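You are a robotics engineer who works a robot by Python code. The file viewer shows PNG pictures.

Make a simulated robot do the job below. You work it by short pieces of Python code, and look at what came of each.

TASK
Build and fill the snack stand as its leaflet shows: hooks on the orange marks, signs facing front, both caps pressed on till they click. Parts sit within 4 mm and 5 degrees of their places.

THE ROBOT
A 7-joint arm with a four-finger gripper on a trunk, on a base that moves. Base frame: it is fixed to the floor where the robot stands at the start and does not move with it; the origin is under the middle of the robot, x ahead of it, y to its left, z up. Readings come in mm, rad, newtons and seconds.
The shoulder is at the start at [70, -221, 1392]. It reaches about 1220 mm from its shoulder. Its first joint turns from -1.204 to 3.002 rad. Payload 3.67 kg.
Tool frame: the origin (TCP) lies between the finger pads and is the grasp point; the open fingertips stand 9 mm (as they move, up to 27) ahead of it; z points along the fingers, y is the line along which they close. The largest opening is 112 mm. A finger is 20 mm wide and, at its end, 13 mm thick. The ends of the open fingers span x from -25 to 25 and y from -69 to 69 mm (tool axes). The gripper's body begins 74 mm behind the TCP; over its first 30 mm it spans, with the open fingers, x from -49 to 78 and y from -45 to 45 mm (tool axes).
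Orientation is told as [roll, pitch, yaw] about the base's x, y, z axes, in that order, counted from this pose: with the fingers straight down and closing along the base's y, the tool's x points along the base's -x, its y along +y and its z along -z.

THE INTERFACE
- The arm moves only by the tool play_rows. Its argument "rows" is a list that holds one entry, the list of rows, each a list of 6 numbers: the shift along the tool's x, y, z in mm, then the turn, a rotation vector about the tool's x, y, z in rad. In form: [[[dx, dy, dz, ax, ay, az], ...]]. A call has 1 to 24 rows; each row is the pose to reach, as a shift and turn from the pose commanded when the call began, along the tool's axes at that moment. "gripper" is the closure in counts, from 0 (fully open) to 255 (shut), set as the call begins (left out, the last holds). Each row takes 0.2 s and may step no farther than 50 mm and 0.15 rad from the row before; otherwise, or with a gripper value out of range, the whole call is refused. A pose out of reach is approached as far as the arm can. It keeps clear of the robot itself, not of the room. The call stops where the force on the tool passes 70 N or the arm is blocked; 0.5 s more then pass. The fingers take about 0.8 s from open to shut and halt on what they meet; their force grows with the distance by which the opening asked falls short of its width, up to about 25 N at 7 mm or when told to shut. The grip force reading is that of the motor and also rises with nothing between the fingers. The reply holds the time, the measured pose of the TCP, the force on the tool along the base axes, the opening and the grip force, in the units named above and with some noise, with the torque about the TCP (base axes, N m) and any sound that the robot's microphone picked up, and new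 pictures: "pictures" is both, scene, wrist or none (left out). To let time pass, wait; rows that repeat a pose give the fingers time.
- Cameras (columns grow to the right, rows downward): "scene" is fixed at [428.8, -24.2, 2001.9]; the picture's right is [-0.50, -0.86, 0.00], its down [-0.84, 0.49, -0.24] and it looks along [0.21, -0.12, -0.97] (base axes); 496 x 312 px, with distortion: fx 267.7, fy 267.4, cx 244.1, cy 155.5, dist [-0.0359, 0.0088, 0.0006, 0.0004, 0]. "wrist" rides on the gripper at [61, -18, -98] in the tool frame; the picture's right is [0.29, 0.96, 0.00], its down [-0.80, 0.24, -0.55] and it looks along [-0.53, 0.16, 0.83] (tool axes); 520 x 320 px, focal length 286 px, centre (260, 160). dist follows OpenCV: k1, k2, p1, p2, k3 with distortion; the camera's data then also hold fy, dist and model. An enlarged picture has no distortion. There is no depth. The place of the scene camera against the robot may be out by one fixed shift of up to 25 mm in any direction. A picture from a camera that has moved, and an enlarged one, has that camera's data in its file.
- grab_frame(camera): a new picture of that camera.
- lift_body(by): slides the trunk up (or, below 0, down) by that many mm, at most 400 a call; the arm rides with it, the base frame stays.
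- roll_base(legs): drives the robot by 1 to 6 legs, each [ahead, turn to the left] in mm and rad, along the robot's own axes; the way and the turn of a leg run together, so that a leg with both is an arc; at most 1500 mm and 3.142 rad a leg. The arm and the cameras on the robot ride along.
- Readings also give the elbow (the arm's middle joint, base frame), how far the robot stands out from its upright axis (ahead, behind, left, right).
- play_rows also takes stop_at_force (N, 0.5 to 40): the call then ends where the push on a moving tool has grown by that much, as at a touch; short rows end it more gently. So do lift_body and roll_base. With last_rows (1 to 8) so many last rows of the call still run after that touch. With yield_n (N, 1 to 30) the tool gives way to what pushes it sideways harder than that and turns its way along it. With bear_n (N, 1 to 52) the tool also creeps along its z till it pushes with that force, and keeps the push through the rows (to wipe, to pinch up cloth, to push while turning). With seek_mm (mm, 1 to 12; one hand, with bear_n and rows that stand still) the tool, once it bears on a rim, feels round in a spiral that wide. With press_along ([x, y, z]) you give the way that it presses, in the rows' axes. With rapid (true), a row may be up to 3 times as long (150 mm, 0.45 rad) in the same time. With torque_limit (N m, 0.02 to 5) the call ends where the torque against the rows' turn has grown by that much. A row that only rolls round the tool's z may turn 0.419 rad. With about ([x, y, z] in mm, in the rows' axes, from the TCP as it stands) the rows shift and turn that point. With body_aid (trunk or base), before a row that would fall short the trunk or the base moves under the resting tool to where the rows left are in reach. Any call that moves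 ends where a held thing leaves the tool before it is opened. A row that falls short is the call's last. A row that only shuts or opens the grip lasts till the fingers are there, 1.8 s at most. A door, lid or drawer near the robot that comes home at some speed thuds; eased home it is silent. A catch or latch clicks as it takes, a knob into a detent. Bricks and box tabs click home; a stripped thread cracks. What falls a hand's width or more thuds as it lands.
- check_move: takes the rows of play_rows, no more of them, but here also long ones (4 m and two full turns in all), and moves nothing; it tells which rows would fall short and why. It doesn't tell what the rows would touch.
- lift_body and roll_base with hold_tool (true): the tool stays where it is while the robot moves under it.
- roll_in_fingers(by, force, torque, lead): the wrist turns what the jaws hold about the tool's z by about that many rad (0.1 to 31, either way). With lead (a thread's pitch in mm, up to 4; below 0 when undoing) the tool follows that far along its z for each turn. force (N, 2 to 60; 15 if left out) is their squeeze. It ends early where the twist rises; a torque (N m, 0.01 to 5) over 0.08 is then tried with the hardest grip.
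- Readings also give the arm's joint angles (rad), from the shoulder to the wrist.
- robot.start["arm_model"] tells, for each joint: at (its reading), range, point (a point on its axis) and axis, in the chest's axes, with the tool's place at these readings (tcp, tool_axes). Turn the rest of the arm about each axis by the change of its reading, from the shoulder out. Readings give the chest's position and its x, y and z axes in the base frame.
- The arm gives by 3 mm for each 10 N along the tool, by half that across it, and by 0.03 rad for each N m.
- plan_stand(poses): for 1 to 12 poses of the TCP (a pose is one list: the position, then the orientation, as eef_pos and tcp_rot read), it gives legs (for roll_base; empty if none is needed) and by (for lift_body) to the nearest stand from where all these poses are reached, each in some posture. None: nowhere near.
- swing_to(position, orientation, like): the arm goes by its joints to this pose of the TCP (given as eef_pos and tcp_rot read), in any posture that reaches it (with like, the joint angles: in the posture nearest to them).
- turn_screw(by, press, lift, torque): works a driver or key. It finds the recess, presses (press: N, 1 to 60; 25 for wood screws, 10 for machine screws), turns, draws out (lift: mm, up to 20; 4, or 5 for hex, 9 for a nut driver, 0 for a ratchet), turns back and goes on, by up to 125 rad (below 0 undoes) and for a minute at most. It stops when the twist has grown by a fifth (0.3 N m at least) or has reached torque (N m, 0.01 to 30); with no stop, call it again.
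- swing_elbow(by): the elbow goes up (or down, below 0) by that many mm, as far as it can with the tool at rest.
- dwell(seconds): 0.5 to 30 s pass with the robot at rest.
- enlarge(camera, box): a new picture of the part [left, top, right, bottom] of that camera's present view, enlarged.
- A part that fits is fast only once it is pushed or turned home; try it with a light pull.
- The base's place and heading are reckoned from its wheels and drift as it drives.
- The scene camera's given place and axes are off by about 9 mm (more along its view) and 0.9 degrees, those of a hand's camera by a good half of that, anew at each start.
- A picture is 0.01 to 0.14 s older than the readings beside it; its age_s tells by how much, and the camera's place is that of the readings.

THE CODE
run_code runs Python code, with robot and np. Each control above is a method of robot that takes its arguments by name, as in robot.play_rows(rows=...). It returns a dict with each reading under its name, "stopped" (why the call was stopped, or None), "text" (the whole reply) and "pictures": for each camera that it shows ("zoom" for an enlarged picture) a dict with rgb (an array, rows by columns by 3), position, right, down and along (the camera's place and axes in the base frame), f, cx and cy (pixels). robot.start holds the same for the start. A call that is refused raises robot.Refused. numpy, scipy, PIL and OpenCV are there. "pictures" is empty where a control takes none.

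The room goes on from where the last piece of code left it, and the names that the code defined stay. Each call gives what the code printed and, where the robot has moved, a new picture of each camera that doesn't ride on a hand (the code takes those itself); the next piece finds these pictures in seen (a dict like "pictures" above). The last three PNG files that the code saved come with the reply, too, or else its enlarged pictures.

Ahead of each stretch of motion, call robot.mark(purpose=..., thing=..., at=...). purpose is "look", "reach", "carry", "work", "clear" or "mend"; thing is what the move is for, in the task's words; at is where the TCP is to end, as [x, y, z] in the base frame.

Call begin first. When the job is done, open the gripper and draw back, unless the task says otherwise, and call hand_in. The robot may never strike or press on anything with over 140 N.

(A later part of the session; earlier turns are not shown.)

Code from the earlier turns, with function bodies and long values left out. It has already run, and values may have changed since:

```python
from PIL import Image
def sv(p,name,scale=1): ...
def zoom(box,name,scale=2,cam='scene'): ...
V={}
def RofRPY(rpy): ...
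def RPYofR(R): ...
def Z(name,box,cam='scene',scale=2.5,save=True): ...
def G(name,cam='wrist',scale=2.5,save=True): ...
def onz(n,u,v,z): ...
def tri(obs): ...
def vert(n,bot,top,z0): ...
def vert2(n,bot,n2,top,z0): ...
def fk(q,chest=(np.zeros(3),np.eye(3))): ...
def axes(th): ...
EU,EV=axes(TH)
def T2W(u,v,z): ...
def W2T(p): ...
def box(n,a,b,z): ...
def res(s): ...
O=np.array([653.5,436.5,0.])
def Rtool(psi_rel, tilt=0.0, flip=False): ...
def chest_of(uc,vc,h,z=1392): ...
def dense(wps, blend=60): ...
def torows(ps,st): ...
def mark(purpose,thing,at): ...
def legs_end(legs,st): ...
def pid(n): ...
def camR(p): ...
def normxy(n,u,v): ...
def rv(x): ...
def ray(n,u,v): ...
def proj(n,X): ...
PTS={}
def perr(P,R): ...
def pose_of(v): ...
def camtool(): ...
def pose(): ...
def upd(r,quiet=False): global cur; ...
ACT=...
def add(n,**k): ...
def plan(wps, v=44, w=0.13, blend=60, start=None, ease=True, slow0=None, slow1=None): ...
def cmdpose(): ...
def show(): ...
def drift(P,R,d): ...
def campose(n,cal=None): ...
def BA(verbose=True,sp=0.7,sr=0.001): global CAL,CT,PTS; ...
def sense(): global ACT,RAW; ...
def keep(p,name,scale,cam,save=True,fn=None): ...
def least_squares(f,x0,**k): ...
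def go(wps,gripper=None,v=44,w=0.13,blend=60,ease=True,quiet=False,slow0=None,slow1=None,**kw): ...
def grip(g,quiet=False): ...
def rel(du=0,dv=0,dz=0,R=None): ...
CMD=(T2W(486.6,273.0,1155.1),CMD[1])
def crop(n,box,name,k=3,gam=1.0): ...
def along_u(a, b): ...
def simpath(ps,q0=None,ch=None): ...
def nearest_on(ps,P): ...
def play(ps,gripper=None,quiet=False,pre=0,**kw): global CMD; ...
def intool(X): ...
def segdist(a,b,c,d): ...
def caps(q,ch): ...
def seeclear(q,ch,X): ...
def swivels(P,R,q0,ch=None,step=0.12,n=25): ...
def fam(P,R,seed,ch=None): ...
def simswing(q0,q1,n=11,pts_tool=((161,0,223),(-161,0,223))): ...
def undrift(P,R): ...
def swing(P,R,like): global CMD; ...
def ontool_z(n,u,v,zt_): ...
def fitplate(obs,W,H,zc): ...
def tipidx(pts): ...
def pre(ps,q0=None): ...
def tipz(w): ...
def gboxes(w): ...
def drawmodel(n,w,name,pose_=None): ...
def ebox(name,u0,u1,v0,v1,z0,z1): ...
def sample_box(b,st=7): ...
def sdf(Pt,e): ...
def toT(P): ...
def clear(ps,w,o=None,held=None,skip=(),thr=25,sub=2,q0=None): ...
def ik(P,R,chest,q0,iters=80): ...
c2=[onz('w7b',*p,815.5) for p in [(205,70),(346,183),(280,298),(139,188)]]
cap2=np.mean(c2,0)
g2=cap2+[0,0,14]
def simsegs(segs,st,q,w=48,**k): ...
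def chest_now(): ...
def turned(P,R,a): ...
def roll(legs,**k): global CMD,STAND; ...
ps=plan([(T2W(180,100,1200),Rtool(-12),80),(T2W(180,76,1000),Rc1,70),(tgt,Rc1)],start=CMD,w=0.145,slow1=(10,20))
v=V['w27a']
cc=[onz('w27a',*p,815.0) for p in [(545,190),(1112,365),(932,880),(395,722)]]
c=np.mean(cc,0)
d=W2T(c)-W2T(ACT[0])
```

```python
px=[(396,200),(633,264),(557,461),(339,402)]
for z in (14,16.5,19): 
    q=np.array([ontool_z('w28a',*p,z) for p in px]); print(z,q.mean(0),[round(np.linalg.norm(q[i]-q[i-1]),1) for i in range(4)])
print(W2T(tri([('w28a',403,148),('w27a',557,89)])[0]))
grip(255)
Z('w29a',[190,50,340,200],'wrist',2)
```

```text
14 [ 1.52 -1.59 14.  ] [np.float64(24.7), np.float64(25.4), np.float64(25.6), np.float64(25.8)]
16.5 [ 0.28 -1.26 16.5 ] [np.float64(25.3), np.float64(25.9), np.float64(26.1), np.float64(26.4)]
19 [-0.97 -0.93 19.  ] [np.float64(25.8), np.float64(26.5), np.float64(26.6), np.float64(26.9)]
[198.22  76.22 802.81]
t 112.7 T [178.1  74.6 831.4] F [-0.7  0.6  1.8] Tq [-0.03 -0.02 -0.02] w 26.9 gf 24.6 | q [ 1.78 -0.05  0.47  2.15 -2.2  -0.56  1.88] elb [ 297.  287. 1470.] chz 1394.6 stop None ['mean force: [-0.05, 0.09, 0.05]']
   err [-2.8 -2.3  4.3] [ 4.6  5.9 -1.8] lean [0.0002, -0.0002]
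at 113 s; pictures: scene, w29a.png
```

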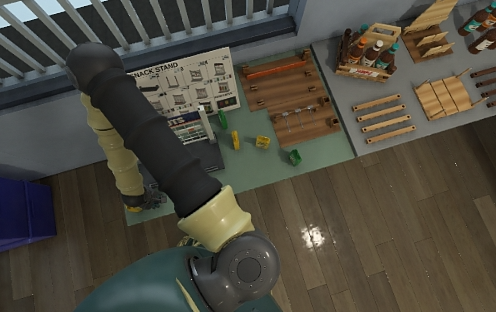

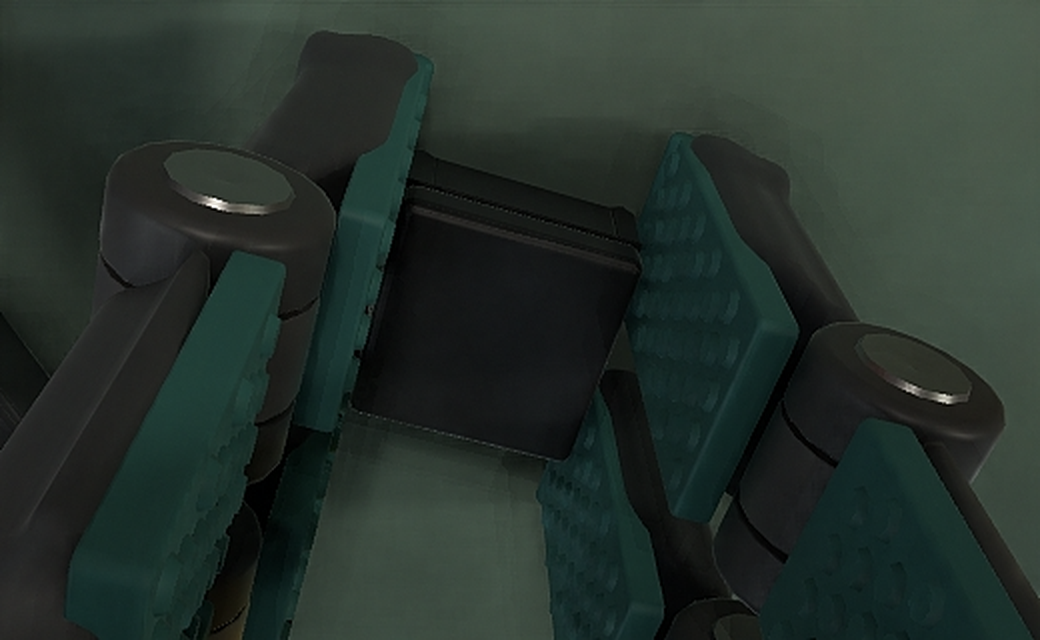

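```python
RL=Rtool(89.7); P,R=CMD
tgt=T2W(157,271,1229)
ps=plan([(P+[0,0,170],R,70),(T2W(165,170,1255),RL,70),(tgt+[0,0,22],RL,18),(tgt,RL)],start=CMD,v=46,slow0=(10,25),slow1=(5,15))
o=pre(ps); clear(ps,27,o)
mark('carry','first cap',T2W(156,270,1192))
play(ps)
Z('w30a',[215,40,315,130],'wrist',3); Z('s30',[70,105,130,155],scale=2)
```

```text
rows 17 qend [ 2.35  0.39  0.76  2.06 -1.02 -0.93 -0.07] margin [0.53 0.28 1.77 0.15 0.67 1.05 1.12] ikerr 0.0001 elb [ 551.  211. 1721.] tip [476 807]
clear {('table', 'hand'): (9, 0), ('base', 'hand'): (16, 0), ('slot', 'hand'): (18, 1), ('yel1', 'hand'): (24, 0), ('red3', 'hand'): (14, 0)}
t 116.6 T [ 157.4  268.4 1234.1] F [-0.1 -0.5 -1.4] Tq [0.01 0.   0.02] w 26.9 gf 24.8 | q [ 2.34  0.41  0.79  2.06 -1.04 -0.96 -0.05] elb [ 561.  215. 1714.] chz 1394.6 stop None []
   err [ 0.4 -2.6  5.1] [ 2.5  1.7 -4. ] lean [0.0002, -0.0003]
at 117 s; pictures: scene, w30a.png, s30.png
```

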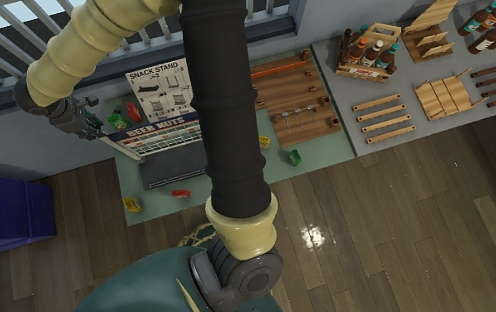

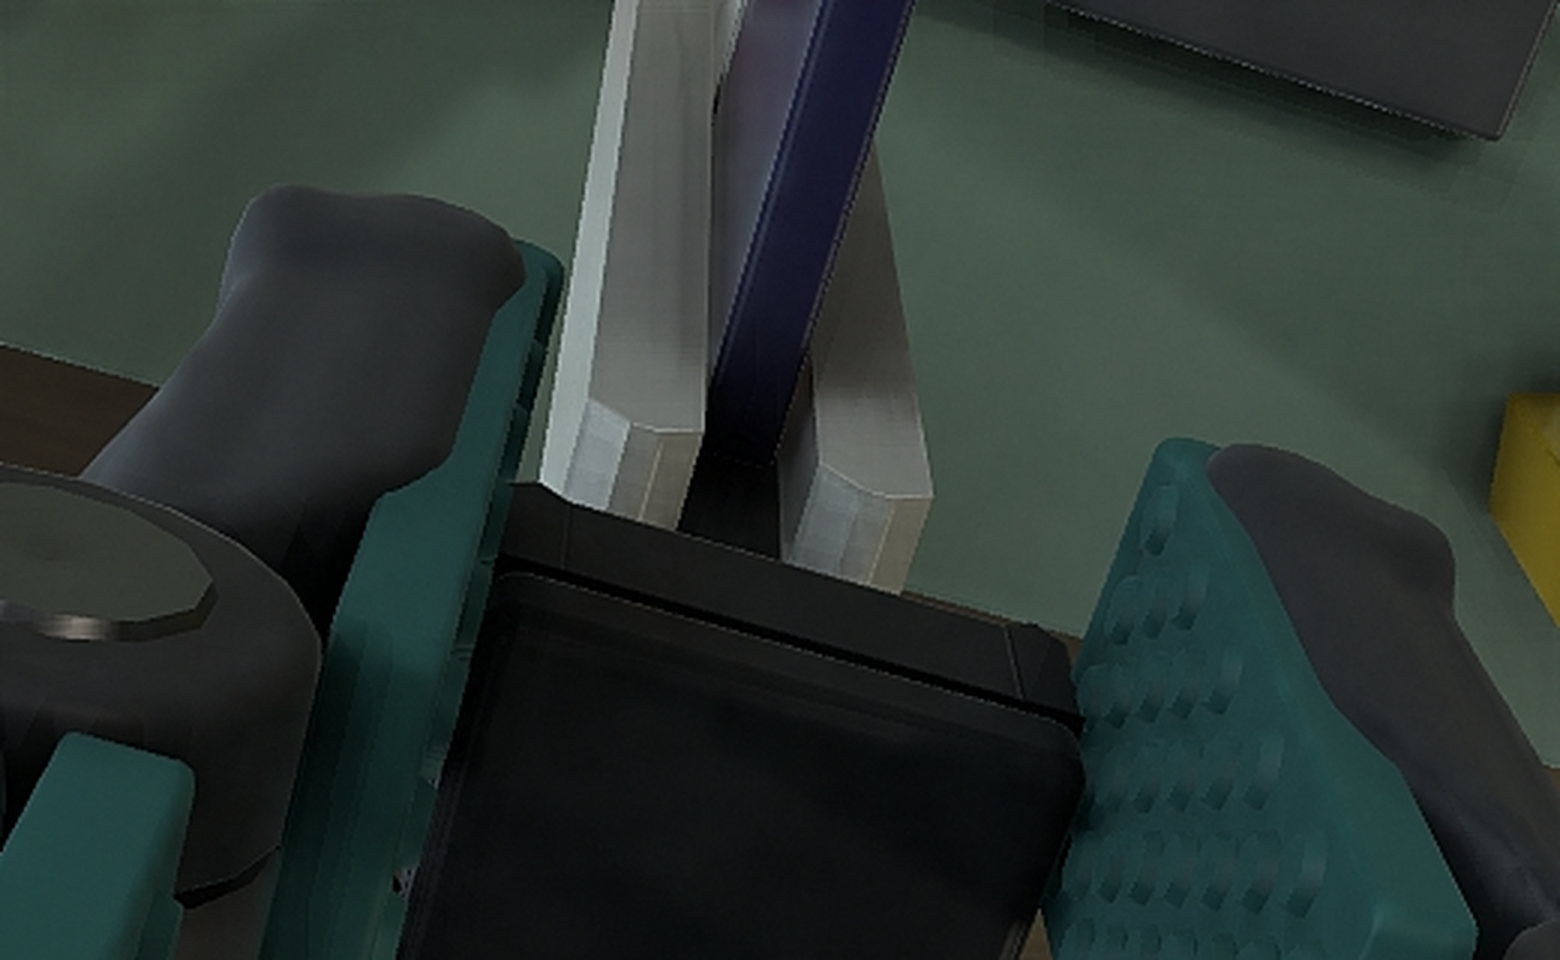

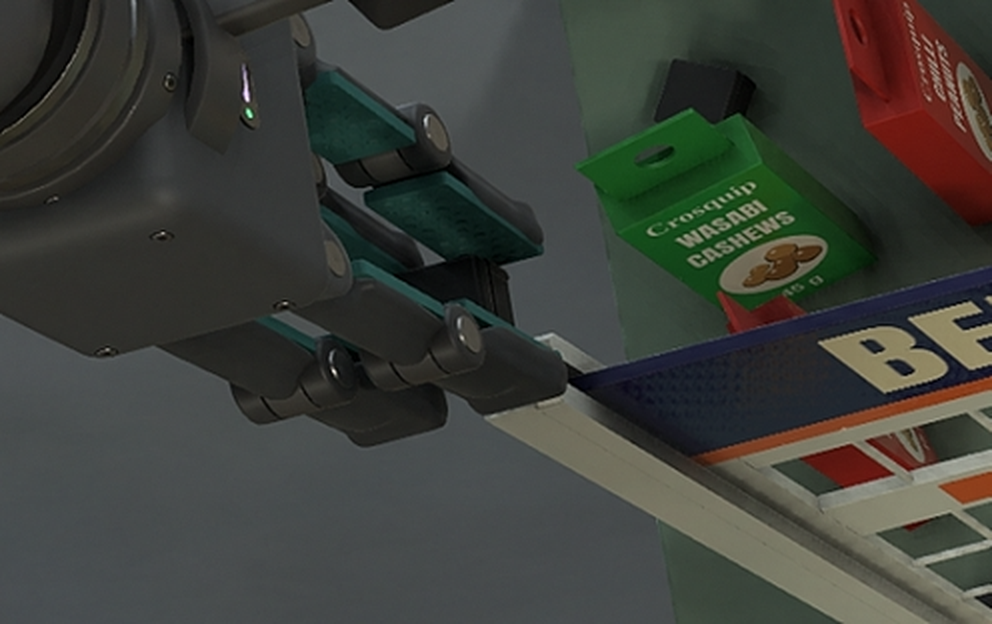

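```python
def onv(n,u,v_,vv): o,d=ray(n,u,v_); return o+d*(vv-(o-O)@EV)/(d@EV)
def onu(n,u,v_,uu): o,d=ray(n,u,v_); return o+d*(uu-(o-O)@EU)/(d@EU)
vb=(W2T(PTS['p1BR'])[1]+W2T(PTS['p1BL'])[1])/2; a=W2T(onv('w5a',483,255,vb-20)); b=W2T(onv('w5a',1027,389,vb-20)); print(a,b,W2T(PTS['p1BR']),W2T(PTS['p1FR']))
dch=PTS['p1BR'][2]-(a[2]+b[2])/2; print(dch)
for zt_ in (1170.8,1172.8,1174.8):
    a=intool(onz('w30a',590,398,zt_-dch)); b=intool(onz('w30a',933,496,zt_-dch)); print(a,b,np.linalg.norm(a-b))
def ontool_x(n,u,v,x):
    Pc,Rc=CT; d=Rc@np.r_[normxy(n,u,v),1]; return Pc+d*(x-Pc[0])/d[0]
for p in [(571,503),(1006,624),(1068,650),(540,483),(1030,624)]: print(ontool_x('w30a',*p,13.4))
```

```text
[1055.06  179.01 1162.02] [1035.18  179.01 1161.81] [1054.91  199.06 1163.75] [1054.89  186.52 1164.08]
1.8380369029098347
[ 7.74 -9.28 65.1 ] [ 7.82 10.85 65.05] 20.132235213413292
[ 8.37 -9.37 63.1 ] [ 8.44 10.52 63.05] 19.893717344407538
[ 8.99 -9.47 61.1 ] [ 9.06 10.19 61.05] 19.65519947540177
[ 13.4  -10.48  31.15]
[13.4  10.45 31.42]
[13.4  13.4  30.29]
[ 13.4  -12.01  32.62]
[13.4  11.72 32.33]
at 117 s; pictures: none, as the robot has not moved
```

```python
mark('work','first cap',T2W(155,268,1192))
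r=go([rel(-2.2,-0.6,-16),rel(-2.2,-0.6,-50)],v=8,blend=4,ease=False,stop_at_force=10)
print(r['text']); Z('w31a',[215,40,315,130],'wrist',2)
```

```text
t 119.1 T [ 155.   267.5 1196. ] F [ 0.2 -0.1 -2.1] Tq [-0.11 -0.04 -0.01] w 26.9 gf 25.0 | q [ 2.3   0.38  0.76  2.06 -1.08 -0.9  -0.03] elb [ 540.  228. 1700.] chz 1394.4 stop stopped in row 7: the force on the tool changed by as much as was asked; the commanded pose now lies on the row's line, as far along as the tool got ['heard: snap']
   err [ 0.2 -2.9  0. ] [-1.4 -0.5 -1.2] lean [0.0001, -0.0003]
clock: 119.1
eef_pos: [880.1, 221.0, 1195.4]
tcp_rot: [0.001, 0.0, 1.316]
wrist_force: [-0.2, -0.2, -2.1]
wrist_torque: [-0.01, 0.12, -0.01]
gripper_width: 26.9
grasp_force: 25.0
joint angles: [2.297, 0.377, 0.756, 2.058, -1.077, -0.901, -0.026]
elbow: [741.7, -142.6, 1699.7]
joints allow a turn about the tool's z of: [3.84, -3.142]
trunk travel left (down, up): [-843.0, -3.0]
robot x, y, heading: [260.7, 209.3, 0.066]
stands out: [679.0, 280.0, 300.0, 481.0]
chest position: [259.4, 215.1, 1394.4]
chest axes: [[0.9975, 0.0703, -0.0001], [-0.0703, 0.9975, 0.0003], [0.0001, -0.0003, 1.0]]
heard: snap
stopped in row 7: the force on the tool changed by as much as was asked; the commanded pose now lies on the row's line, as far along as the tool got
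at 119 s; pictures: scene, w31a.png
```

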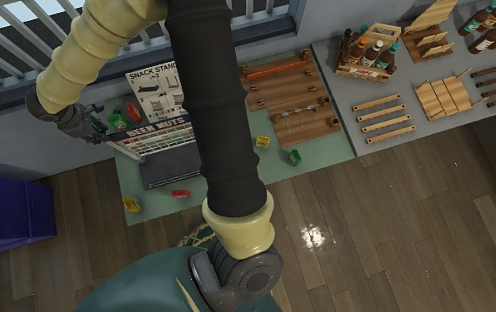

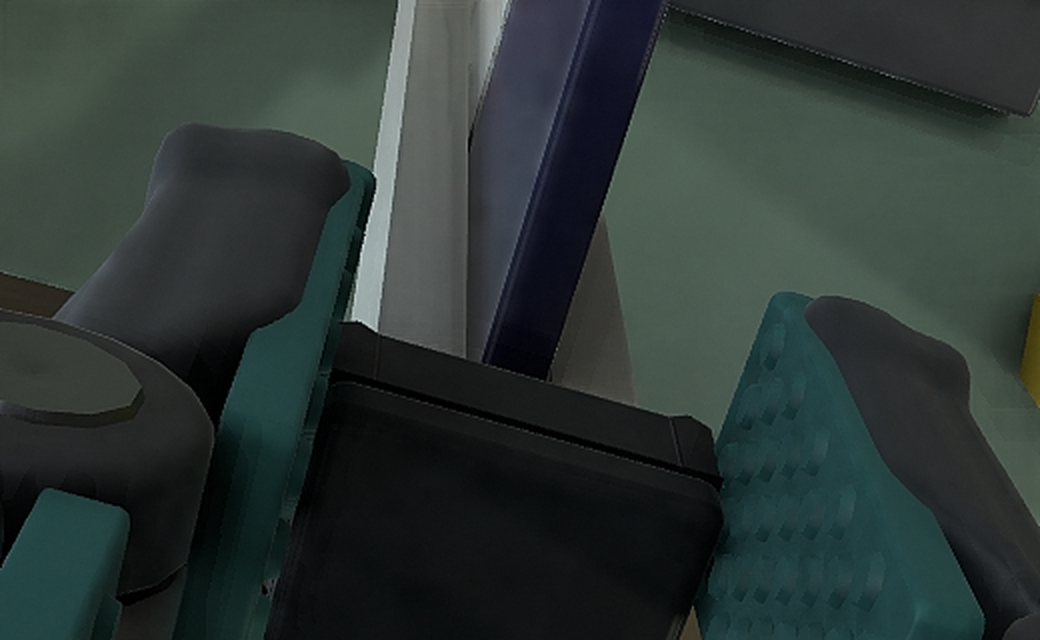

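```python
z0=ACT[0][2]
r=play([CMD]*3,bear_n=22); zpress=ACT[0][2]
up=(CMD[0]+[0,0,(zpress-CMD[0][2])+3.0],CMD[1])
r=play([((CMD[0]+up[0])/2,CMD[1]),up,up,up]); print(z0,zpress,ACT[0][2])
Z('w32a',[215,40,315,130],'wrist',2)
```

```text
t 120.0 T [ 153.7  266.3 1195.7] F [ 2.2 -0.2 22.1] Tq [-0.08 -0.18 -0.02] w 26.9 gf 25.1 | q [ 2.3   0.37  0.75  2.06 -1.08 -0.89 -0.02] elb [ 538.  229. 1701.] chz 1395.1 stop None ['mean force: [-0.06, -0.89, 10.73]']
   err [-1.1 -4.1  6.6] [ 2.6  5.6 -4.2] lean [-0.0011, -0.0005]
t 120.9 T [ 154.1  267.4 1195.9] F [-0.  -1.6  0.6] Tq [-0.07 -0.1  -0.01] w 26.9 gf 24.4 | q [ 2.3   0.38  0.75  2.06 -1.08 -0.89 -0.03] elb [ 537.  225. 1704.] chz 1393.3 stop None ['mean force: [-0.22, -0.6, 0.57]']
   err [-0.7 -3.  -2.8] [-2.1  6.3 -1.2] lean [0.0, -0.0003]
1195.9936025447096 1195.7003466949939 1195.9350653228196
at 121 s; pictures: scene, w32a.png
```

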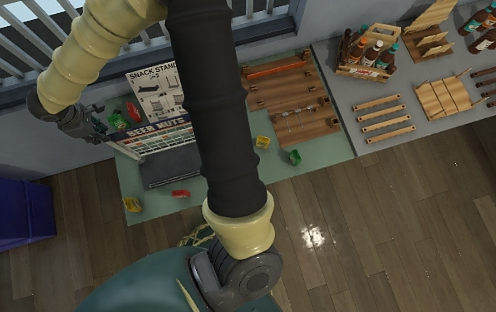

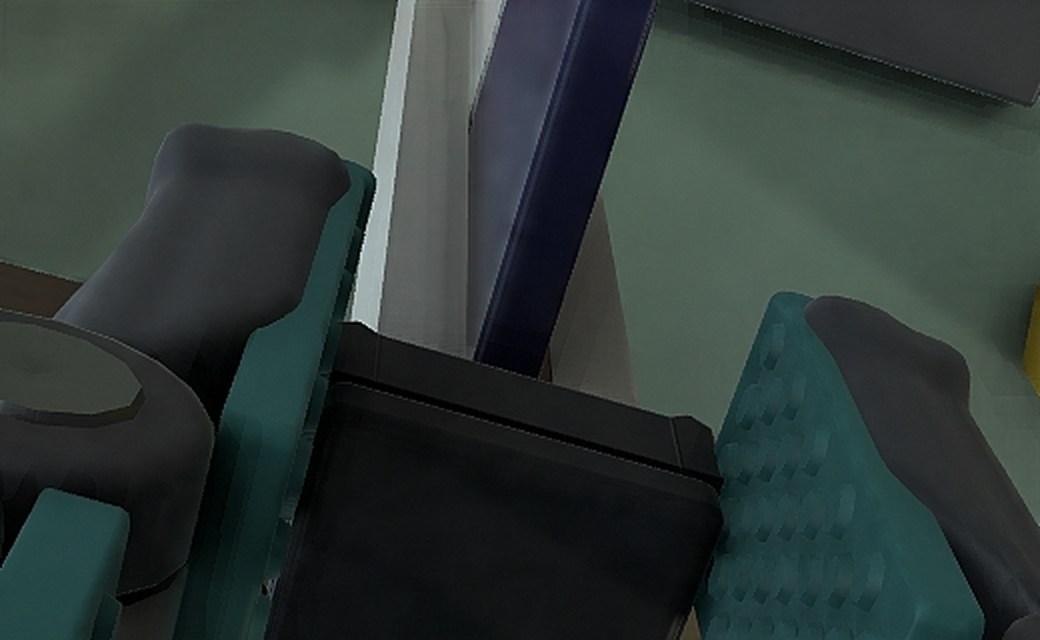

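```python
CMD=(np.r_[CMD[0][:2],ACT[0][2]],CMD[1])
up=rel(0,0,2.0); r=play([up]*3)
```

```text
t 121.6 T [ 154.4  267.3 1196.3] F [ 0.6  0.1 -4.1] Tq [-0.11 -0.1  -0.01] w 26.9 gf 25.1 | q [ 2.3   0.38  0.75  2.06 -1.07 -0.89 -0.03] elb [ 537.  225. 1704.] chz 1393.4 stop None ['mean force: [-0.31, 0.01, -4.35]']
   err [-0.4 -3.1 -1.6] [-3.6  7.2 -4.1] lean [0.0004, -0.0003]
at 122 s; pictures: scene
```

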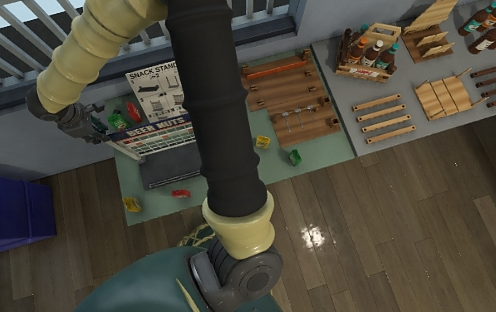

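```python
P,R=CMD; Rc2=Rtool(153.1); tgt=cap2.copy(); tgt[2]=880
ps=[rel(0,0,-2)]+plan([(P+[0,0,55],R,30),(T2W(85,515,1130),Rc2,80),(tgt+[0,0,90],Rc2,40),(tgt,Rc2)],start=CMD,v=42,slow0=(15,20),slow1=(20,18))
o=pre(ps); clear(ps+[(g2,Rc2)],48,thr=45); print(robot.check_move(rows=[torows(ps[-24:],CMD)])['text'])
mark('reach','second cap',g2)
play(ps,gripper=145)
Z('w33a',[190,30,330,140],'wrist',3,save=False); v=V['w33a']; Image.fromarray((255*(v['rgb']/255.)**0.6).astype(np.uint8)).resize((1560,960),Image.LANCZOS).save('w33a.png'); G('w33',scale=2)
print(proj('w33a',c2))
```

```text
rows 21 qend [ 1.57  0.22  0.88  1.12 -1.23 -0.95 -1.56] margin [0.62 0.62 1.63 0.45 1.64 0.88 1.44] ikerr 0.0001 elb [ 422.  323. 1369.] tip [ 480 1108]
clear {('postL', 'hand'): (10, 1), ('panel', 'hand'): (24, 0), ('green1', 'hand'): (13, 21), ('red1', 'hand'): (39, 18), ('table', 'hand'): (4, 21), ('wall', 'hand'): (28, 21)}
every row is in reach
t 126.2 T [ 78.7 527.2 880.3] F [-0.5  0.6 -0.6] Tq [-0.02 -0.    0.01] w 48.5 gf 0.0 | q [ 1.57  0.22  0.87  1.12 -1.22 -0.95 -1.56] elb [ 419.  322. 1368.] chz 1393.5 stop None []
   err [-1.6 -4.7  0.3] [ 1.   5.8 -6.6] lean [0.0003, -0.0003]
[[1010.18  362.94]
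 [ 898.34  697.91]
 [ 566.31  607.34]
 [ 655.67  252.83]]
at 126 s; pictures: scene, w33a.png, w33.png
```

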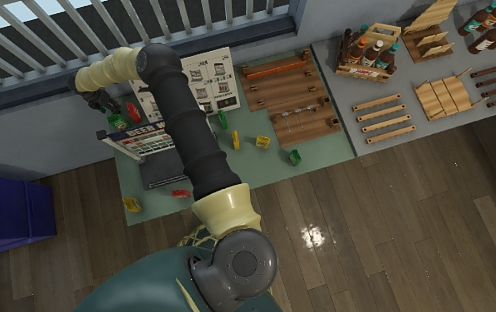

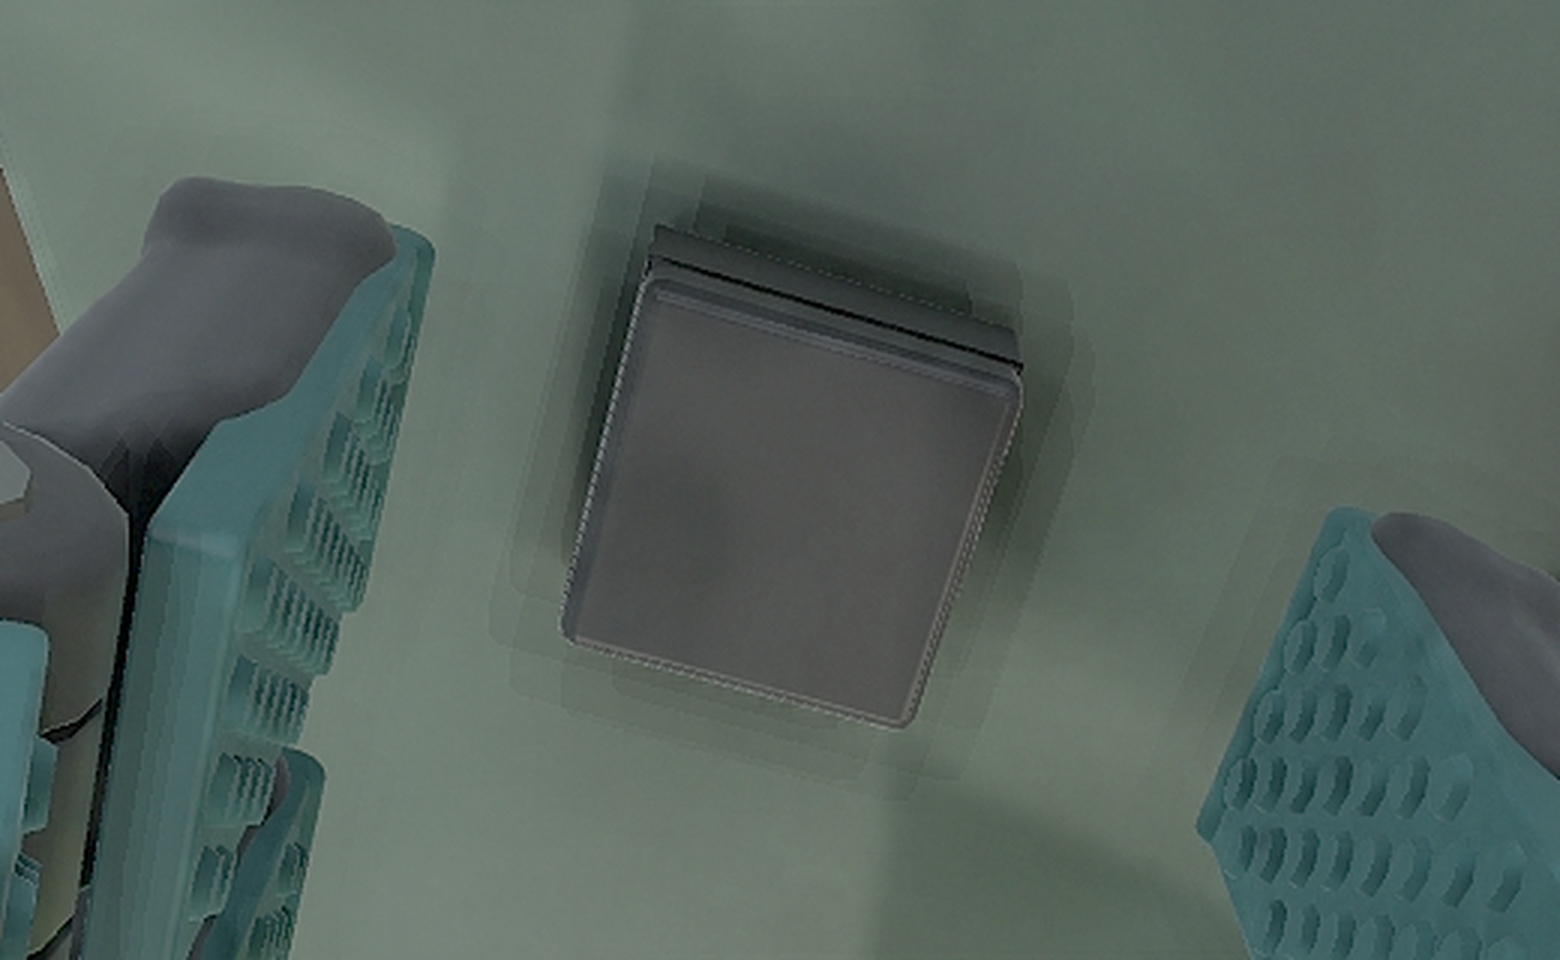

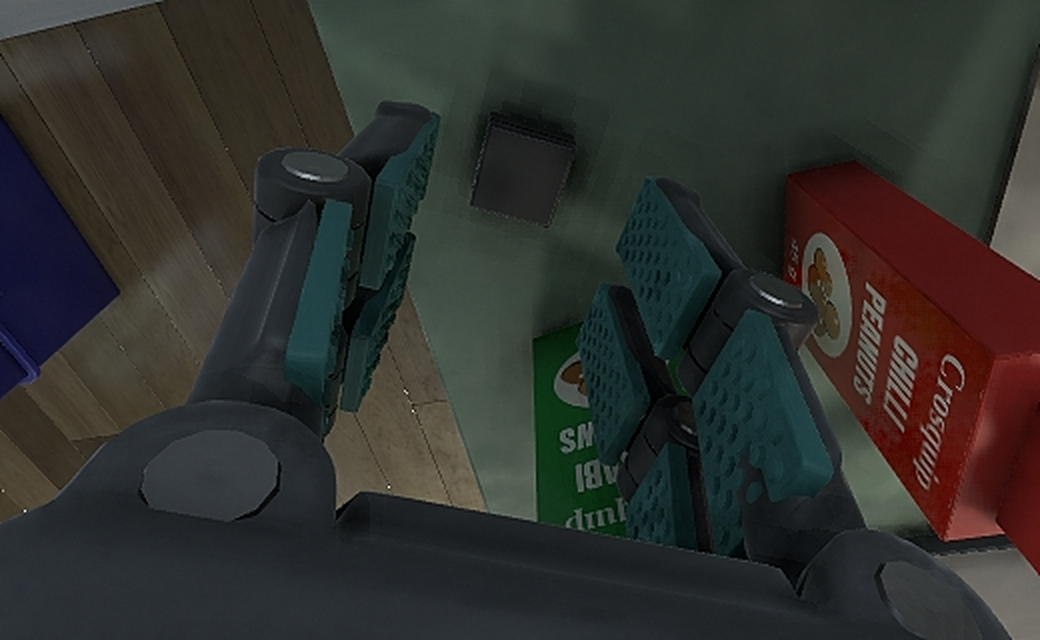

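```python
cc=[onz('w33a',*p,815.0) for p in [(648,282),(1026,382),(908,732),(558,638)]]; print([intool(p) for p in cc]); c=np.mean(cc,0); d=W2T(c)-W2T(ACT[0]); print(W2T(c),d)
go([rel(d[0]*0.7,d[1]*0.7,-25),rel(d[0]*0.7,d[1]*0.7,831.5-ACT[0][2])],v=22,blend=8)
print(intool(c))
if abs(intool(c)[0])<4 and abs(intool(c)[1])<3: grip(255)
Z('w34a',[190,50,340,200],'wrist',2,save=False); v=V['w34a']; Image.fromarray((255*(v['rgb']/255.)**0.6).astype(np.uint8)).resize((1040,640),Image.LANCZOS).save('w34a.png')
```

```text
[array([ 15.73, -12.8 ,  65.35]), array([16.55, 13.45, 65.2 ]), array([-10.15,  13.72,  65.25]), array([-10.3 , -12.66,  65.39])]
[ 80.02 529.69 815.  ] [  1.36   2.49 -65.3 ]
t 127.7 T [ 80.4 529.6 832.2] F [ 0.9  0.3 -0.3] Tq [0.01 0.   0.01] w 48.5 gf 0.0 | q [ 1.49  0.19  0.87  1.03 -1.23 -0.92 -1.59] elb [ 407.  318. 1331.] chz 1393.5 stop None []
   err [-0.8 -4.1  1. ] [ 1.8  5.1 -6.7] lean [0.0002, -0.0001]
[-0.05 -0.31 17.25]
t 128.3 T [ 81.2 529.8 830.6] F [0.1 0.5 1. ] Tq [ 0.    0.   -0.03] w 26.7 gf 24.6 | q [ 1.49  0.19  0.87  1.03 -1.23 -0.92 -1.59] elb [ 407.  318. 1331.] chz 1393.5 stop None ['mean force: [0.24, -0.28, 0.06]']
   err [-0.1 -3.9 -0.6] [-0.7  6.9 -6.9] lean [0.0002, -0.0002]
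at 128 s; pictures: scene, w34a.png
```

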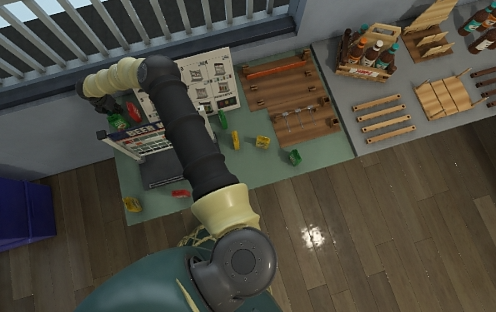

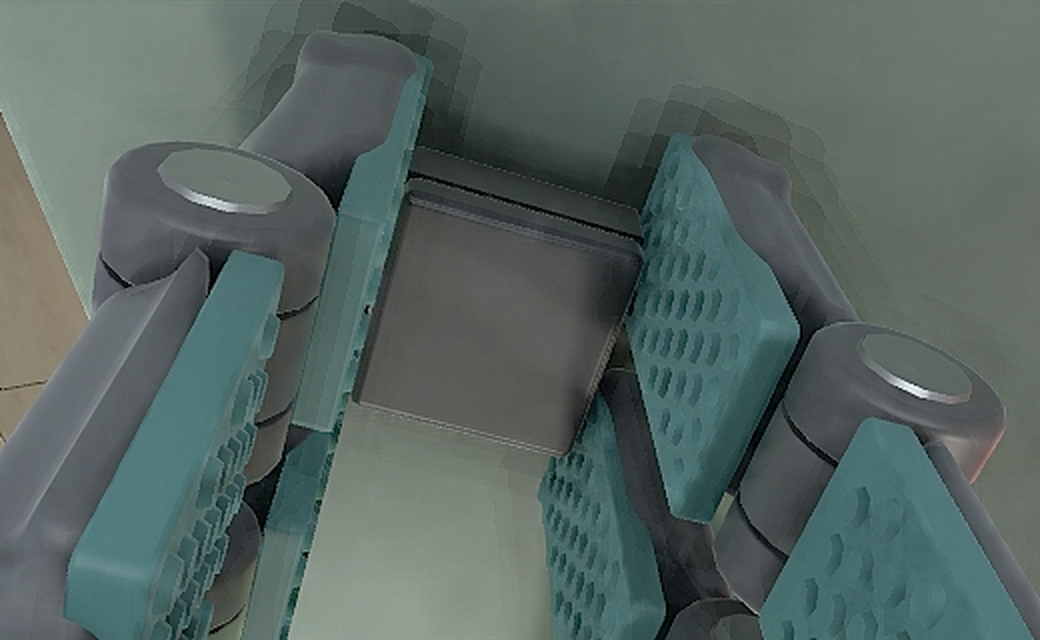

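```python
RR=Rtool(179.7); P,R=CMD; tgt=T2W(486,270,1231)
ps=plan([(P+[0,0,190],R,70),(T2W(170,440,1255),Rtool(165),90),(tgt+[0,0,30]-EU*10,RR,30),(tgt,RR)],start=CMD,v=46,slow0=(10,25),slow1=(5,15))
o=pre(ps); clear(ps,27,o,thr=30); print(robot.check_move(rows=[torows(ps[-24:],CMD)])['text'])
mark('carry','second cap',T2W(486,268,1196))
play(ps)
Z('w35a',[215,40,315,130],'wrist',3); G('w35',scale=2)
```

```text
rows 22 qend [ 2.44  1.29  0.75  2.32 -1.39 -1.45 -1.89] margin [0.51 0.6  1.62 0.19 1.47 0.55 1.11] ikerr 0.0001 elb [ 927.   84. 1505.] tip [ 946 1109]
clear {('table', 'hand'): (13, 0), ('green1', 'hand'): (21, 0), ('postR', 'hand'): (27, 21)}
every row is in reach
t 133.1 T [ 488.1  265.7 1228.6] F [-0.4 -0.5  0.1] Tq [-0.01 -0.02  0.01] w 26.7 gf 24.7 | q [ 2.44  1.29  0.75  2.33 -1.4  -1.44 -1.89] elb [ 928.   84. 1505.] chz 1393.5 stop None []
   err [ 2.1 -4.3 -2.4] [-2.4  7.6 -1.7] lean [0.0004, -0.0006]
at 133 s; pictures: scene, w35a.png, w35.png
```

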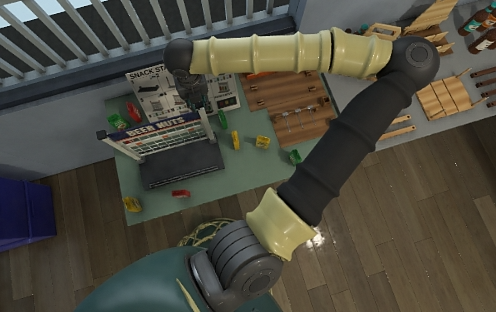

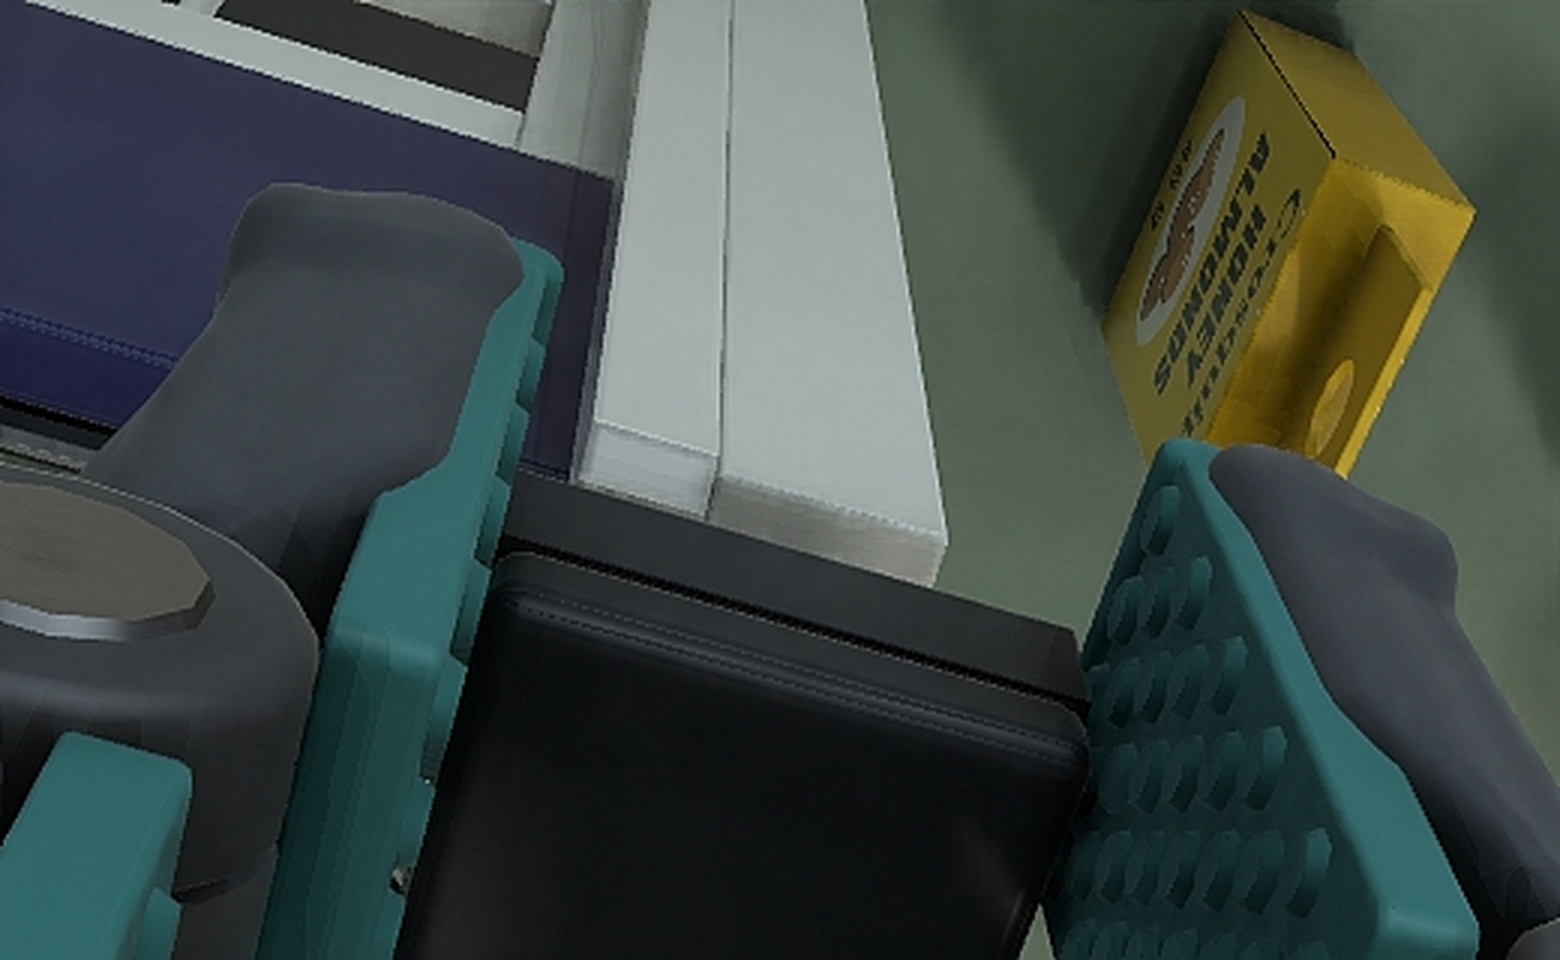

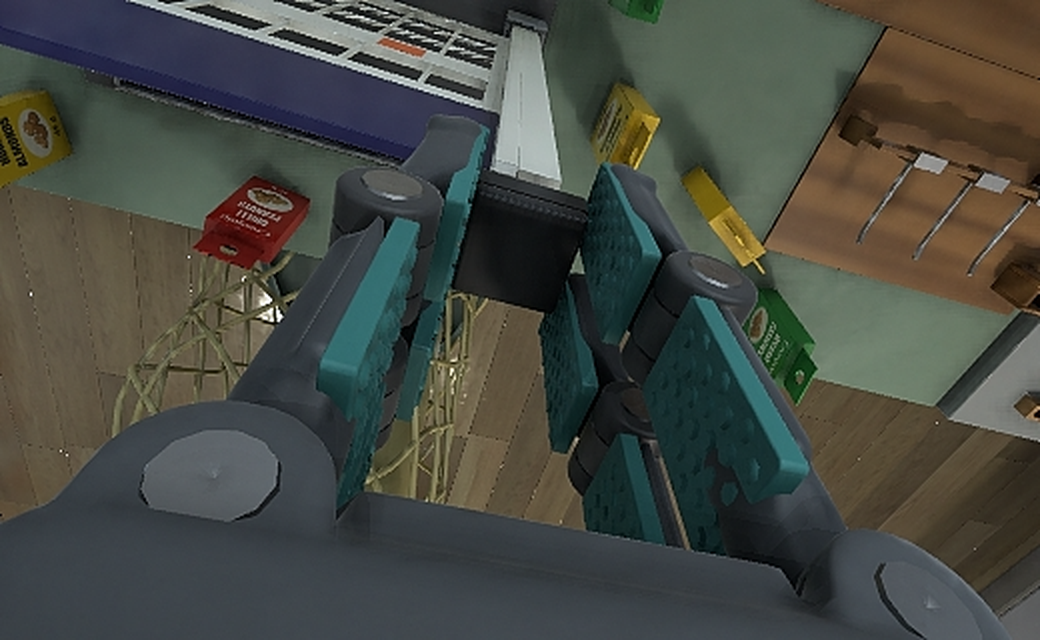

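```python
for zt_ in (1170.8,1172.8):
    a=intool(onz('w35a',948,541,zt_)); b=intool(onz('w35a',596,420,zt_-1.84)); c=intool(onz('w35a',720,477,zt_)); print(a,b,c,a[1]-b[1])
print(ontool_z('w35a',1073,632,32.0),ontool_z('w35a',514,474,32.0))
Z('w35h',[410,45,520,145],'wrist',3); Z('w35g',[90,0,260,70],'wrist',3); Z('s35g',[105,110,215,180],scale=3)
```

```text
[ 7.93 11.22 57.71] [ 8.35 -8.91 59.7 ] [ 7.83 -1.76 57.81] 20.132502511624445
[ 8.57 10.86 55.71] [ 8.99 -9.02 57.7 ] [ 8.47 -1.95 55.81] 19.882116669006848
[13.71 13.71 32.  ] [ 13.69 -13.27  32.  ]
at 133 s; pictures: w35h.png, w35g.png, s35g.png
```

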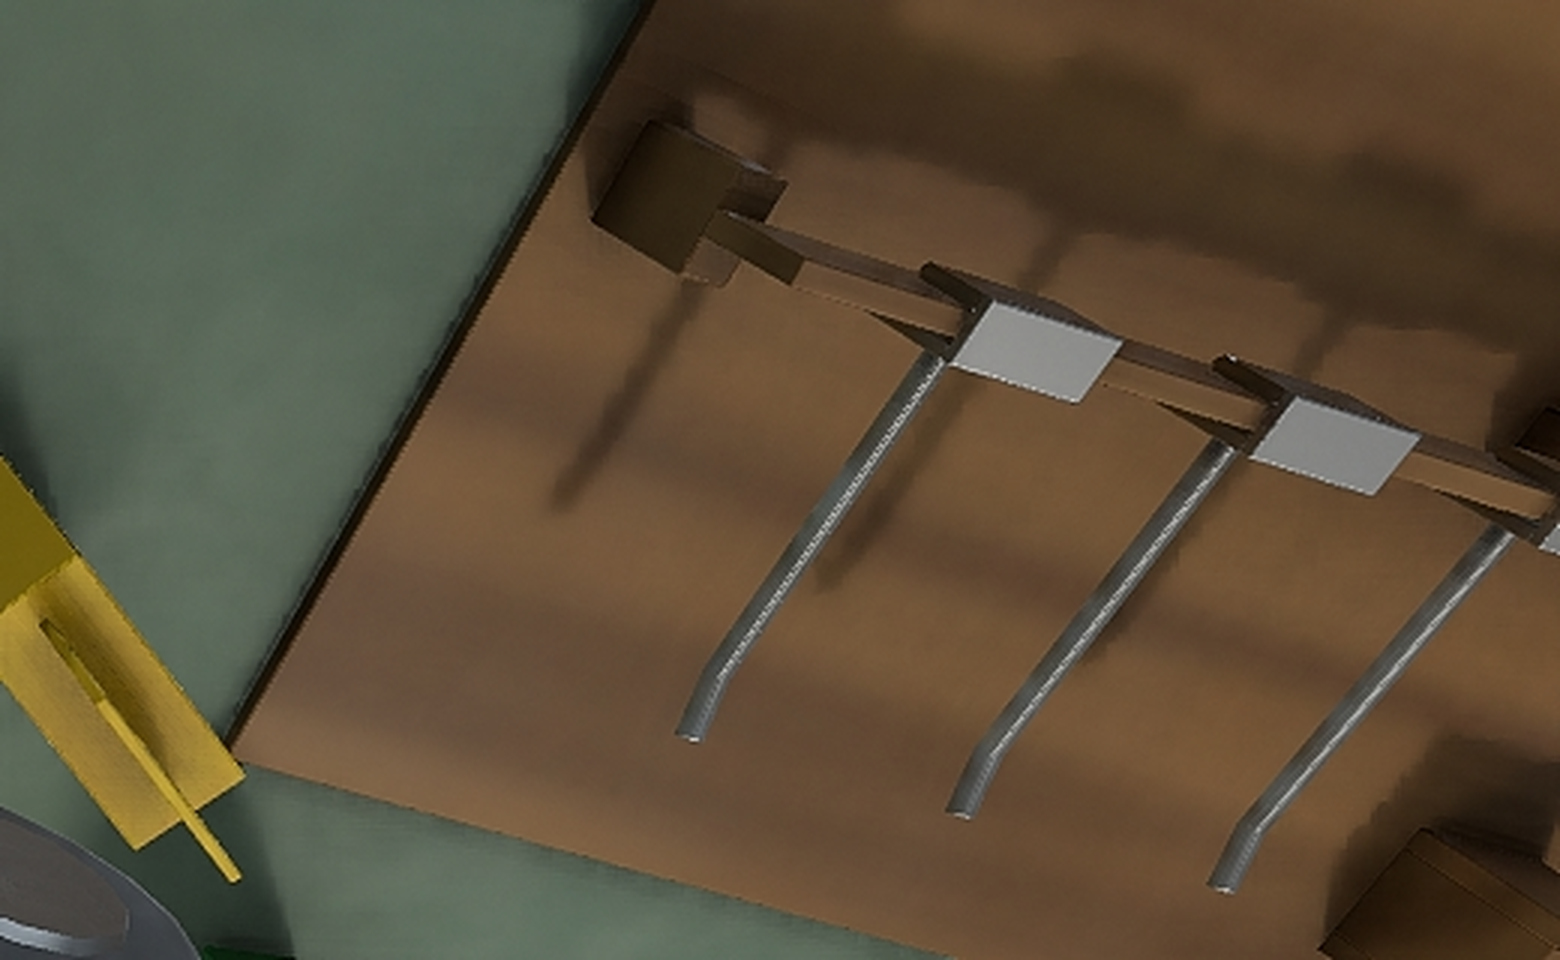

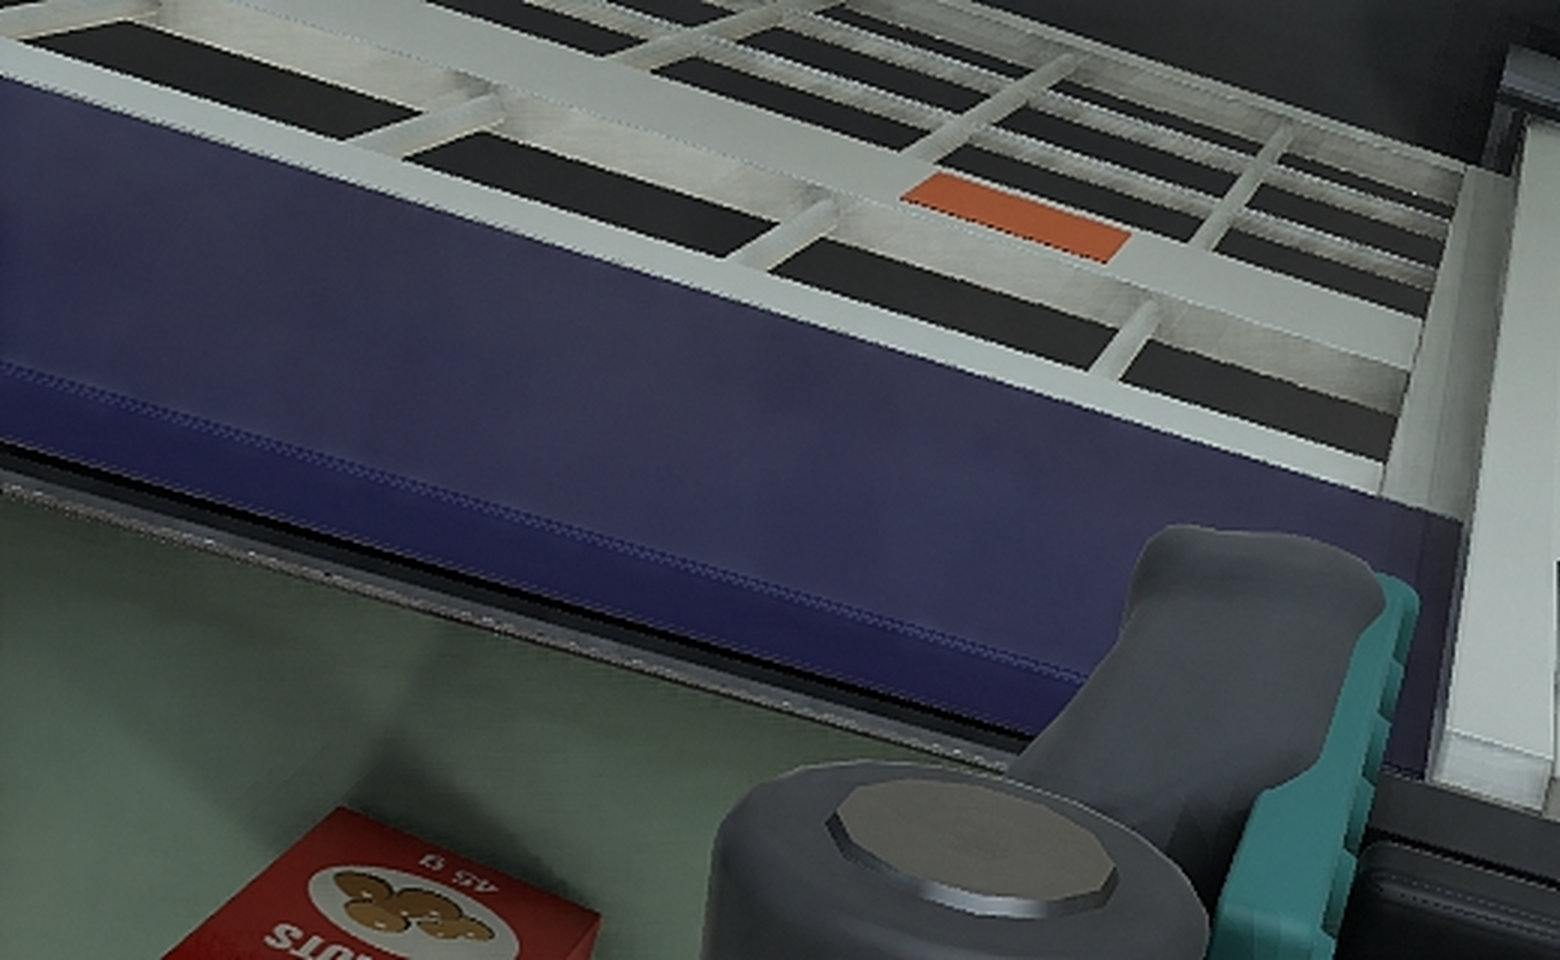

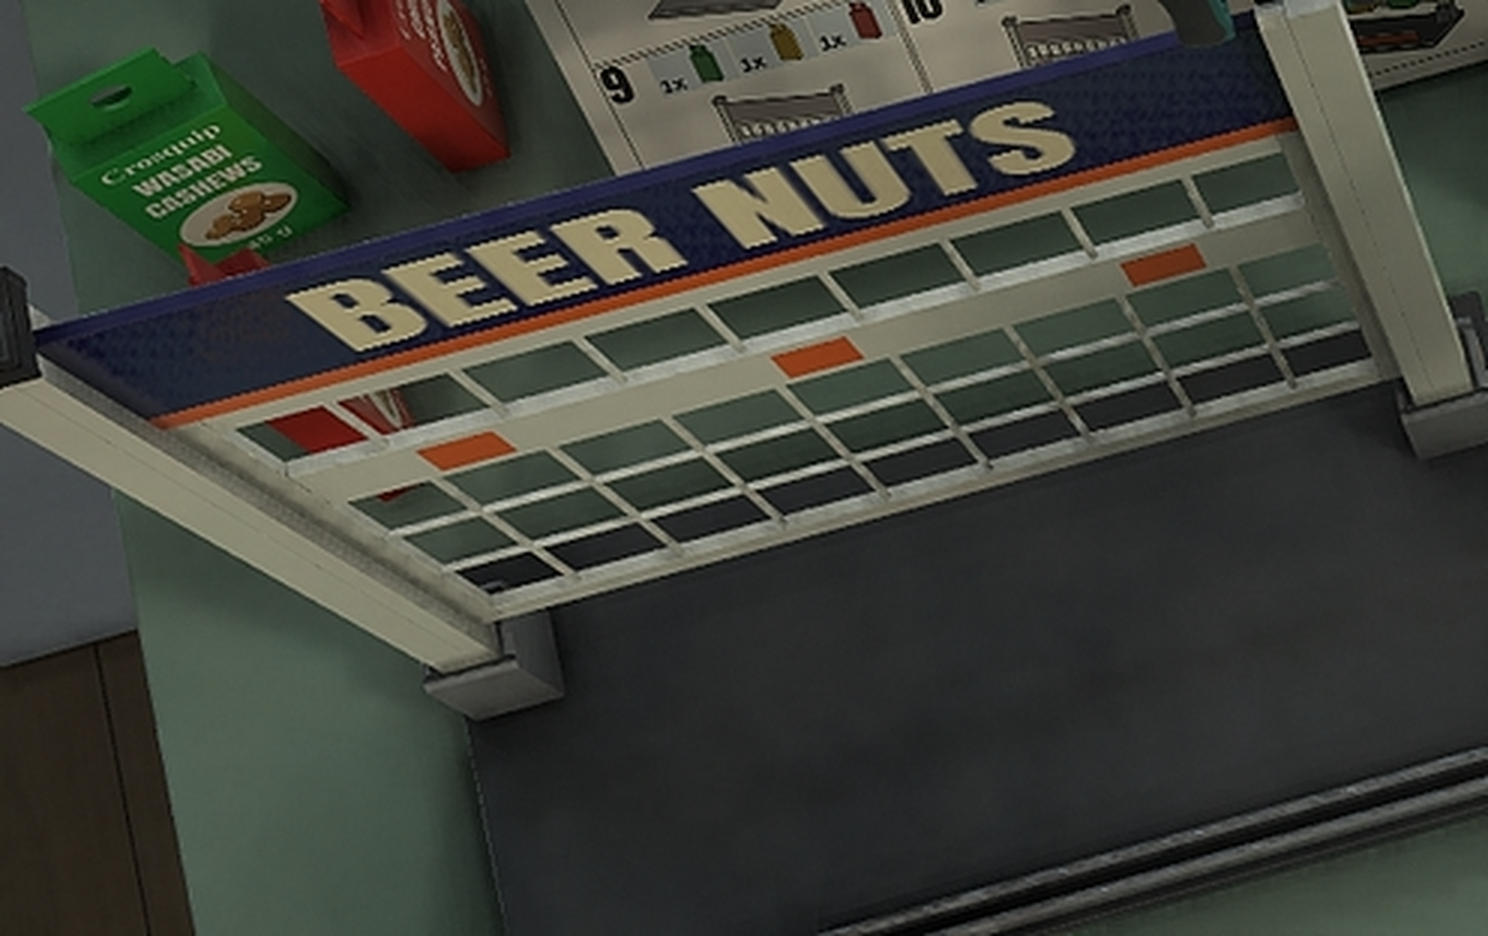

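```python
mark('work','second cap',T2W(488,264,1196))
r=go([rel(0.8,-2.2,-12),rel(0.8,-2.2,-44)],v=8,blend=4,ease=False,stop_at_force=12)
Z('w36a',[215,40,315,130],'wrist',2)
```

```text
t 135.4 T [ 488.5  262.4 1196. ] F [-0.2  0.5 -1. ] Tq [0.04 0.   0.04] w 26.7 gf 24.9 | q [ 2.4   1.29  0.71  2.34 -1.46 -1.38 -1.87] elb [ 928.   86. 1500.] chz 1393.3 stop stopped in row 6: the force on the tool changed by as much as was asked; the commanded pose now lies on the row's line, as far along as the tool got ['heard: snap']
   err [ 1.7 -5.4  0. ] [ 5.6  1.9 -1.6] lean [0.0001, -0.0005]
at 136 s; pictures: scene, w36a.png
```

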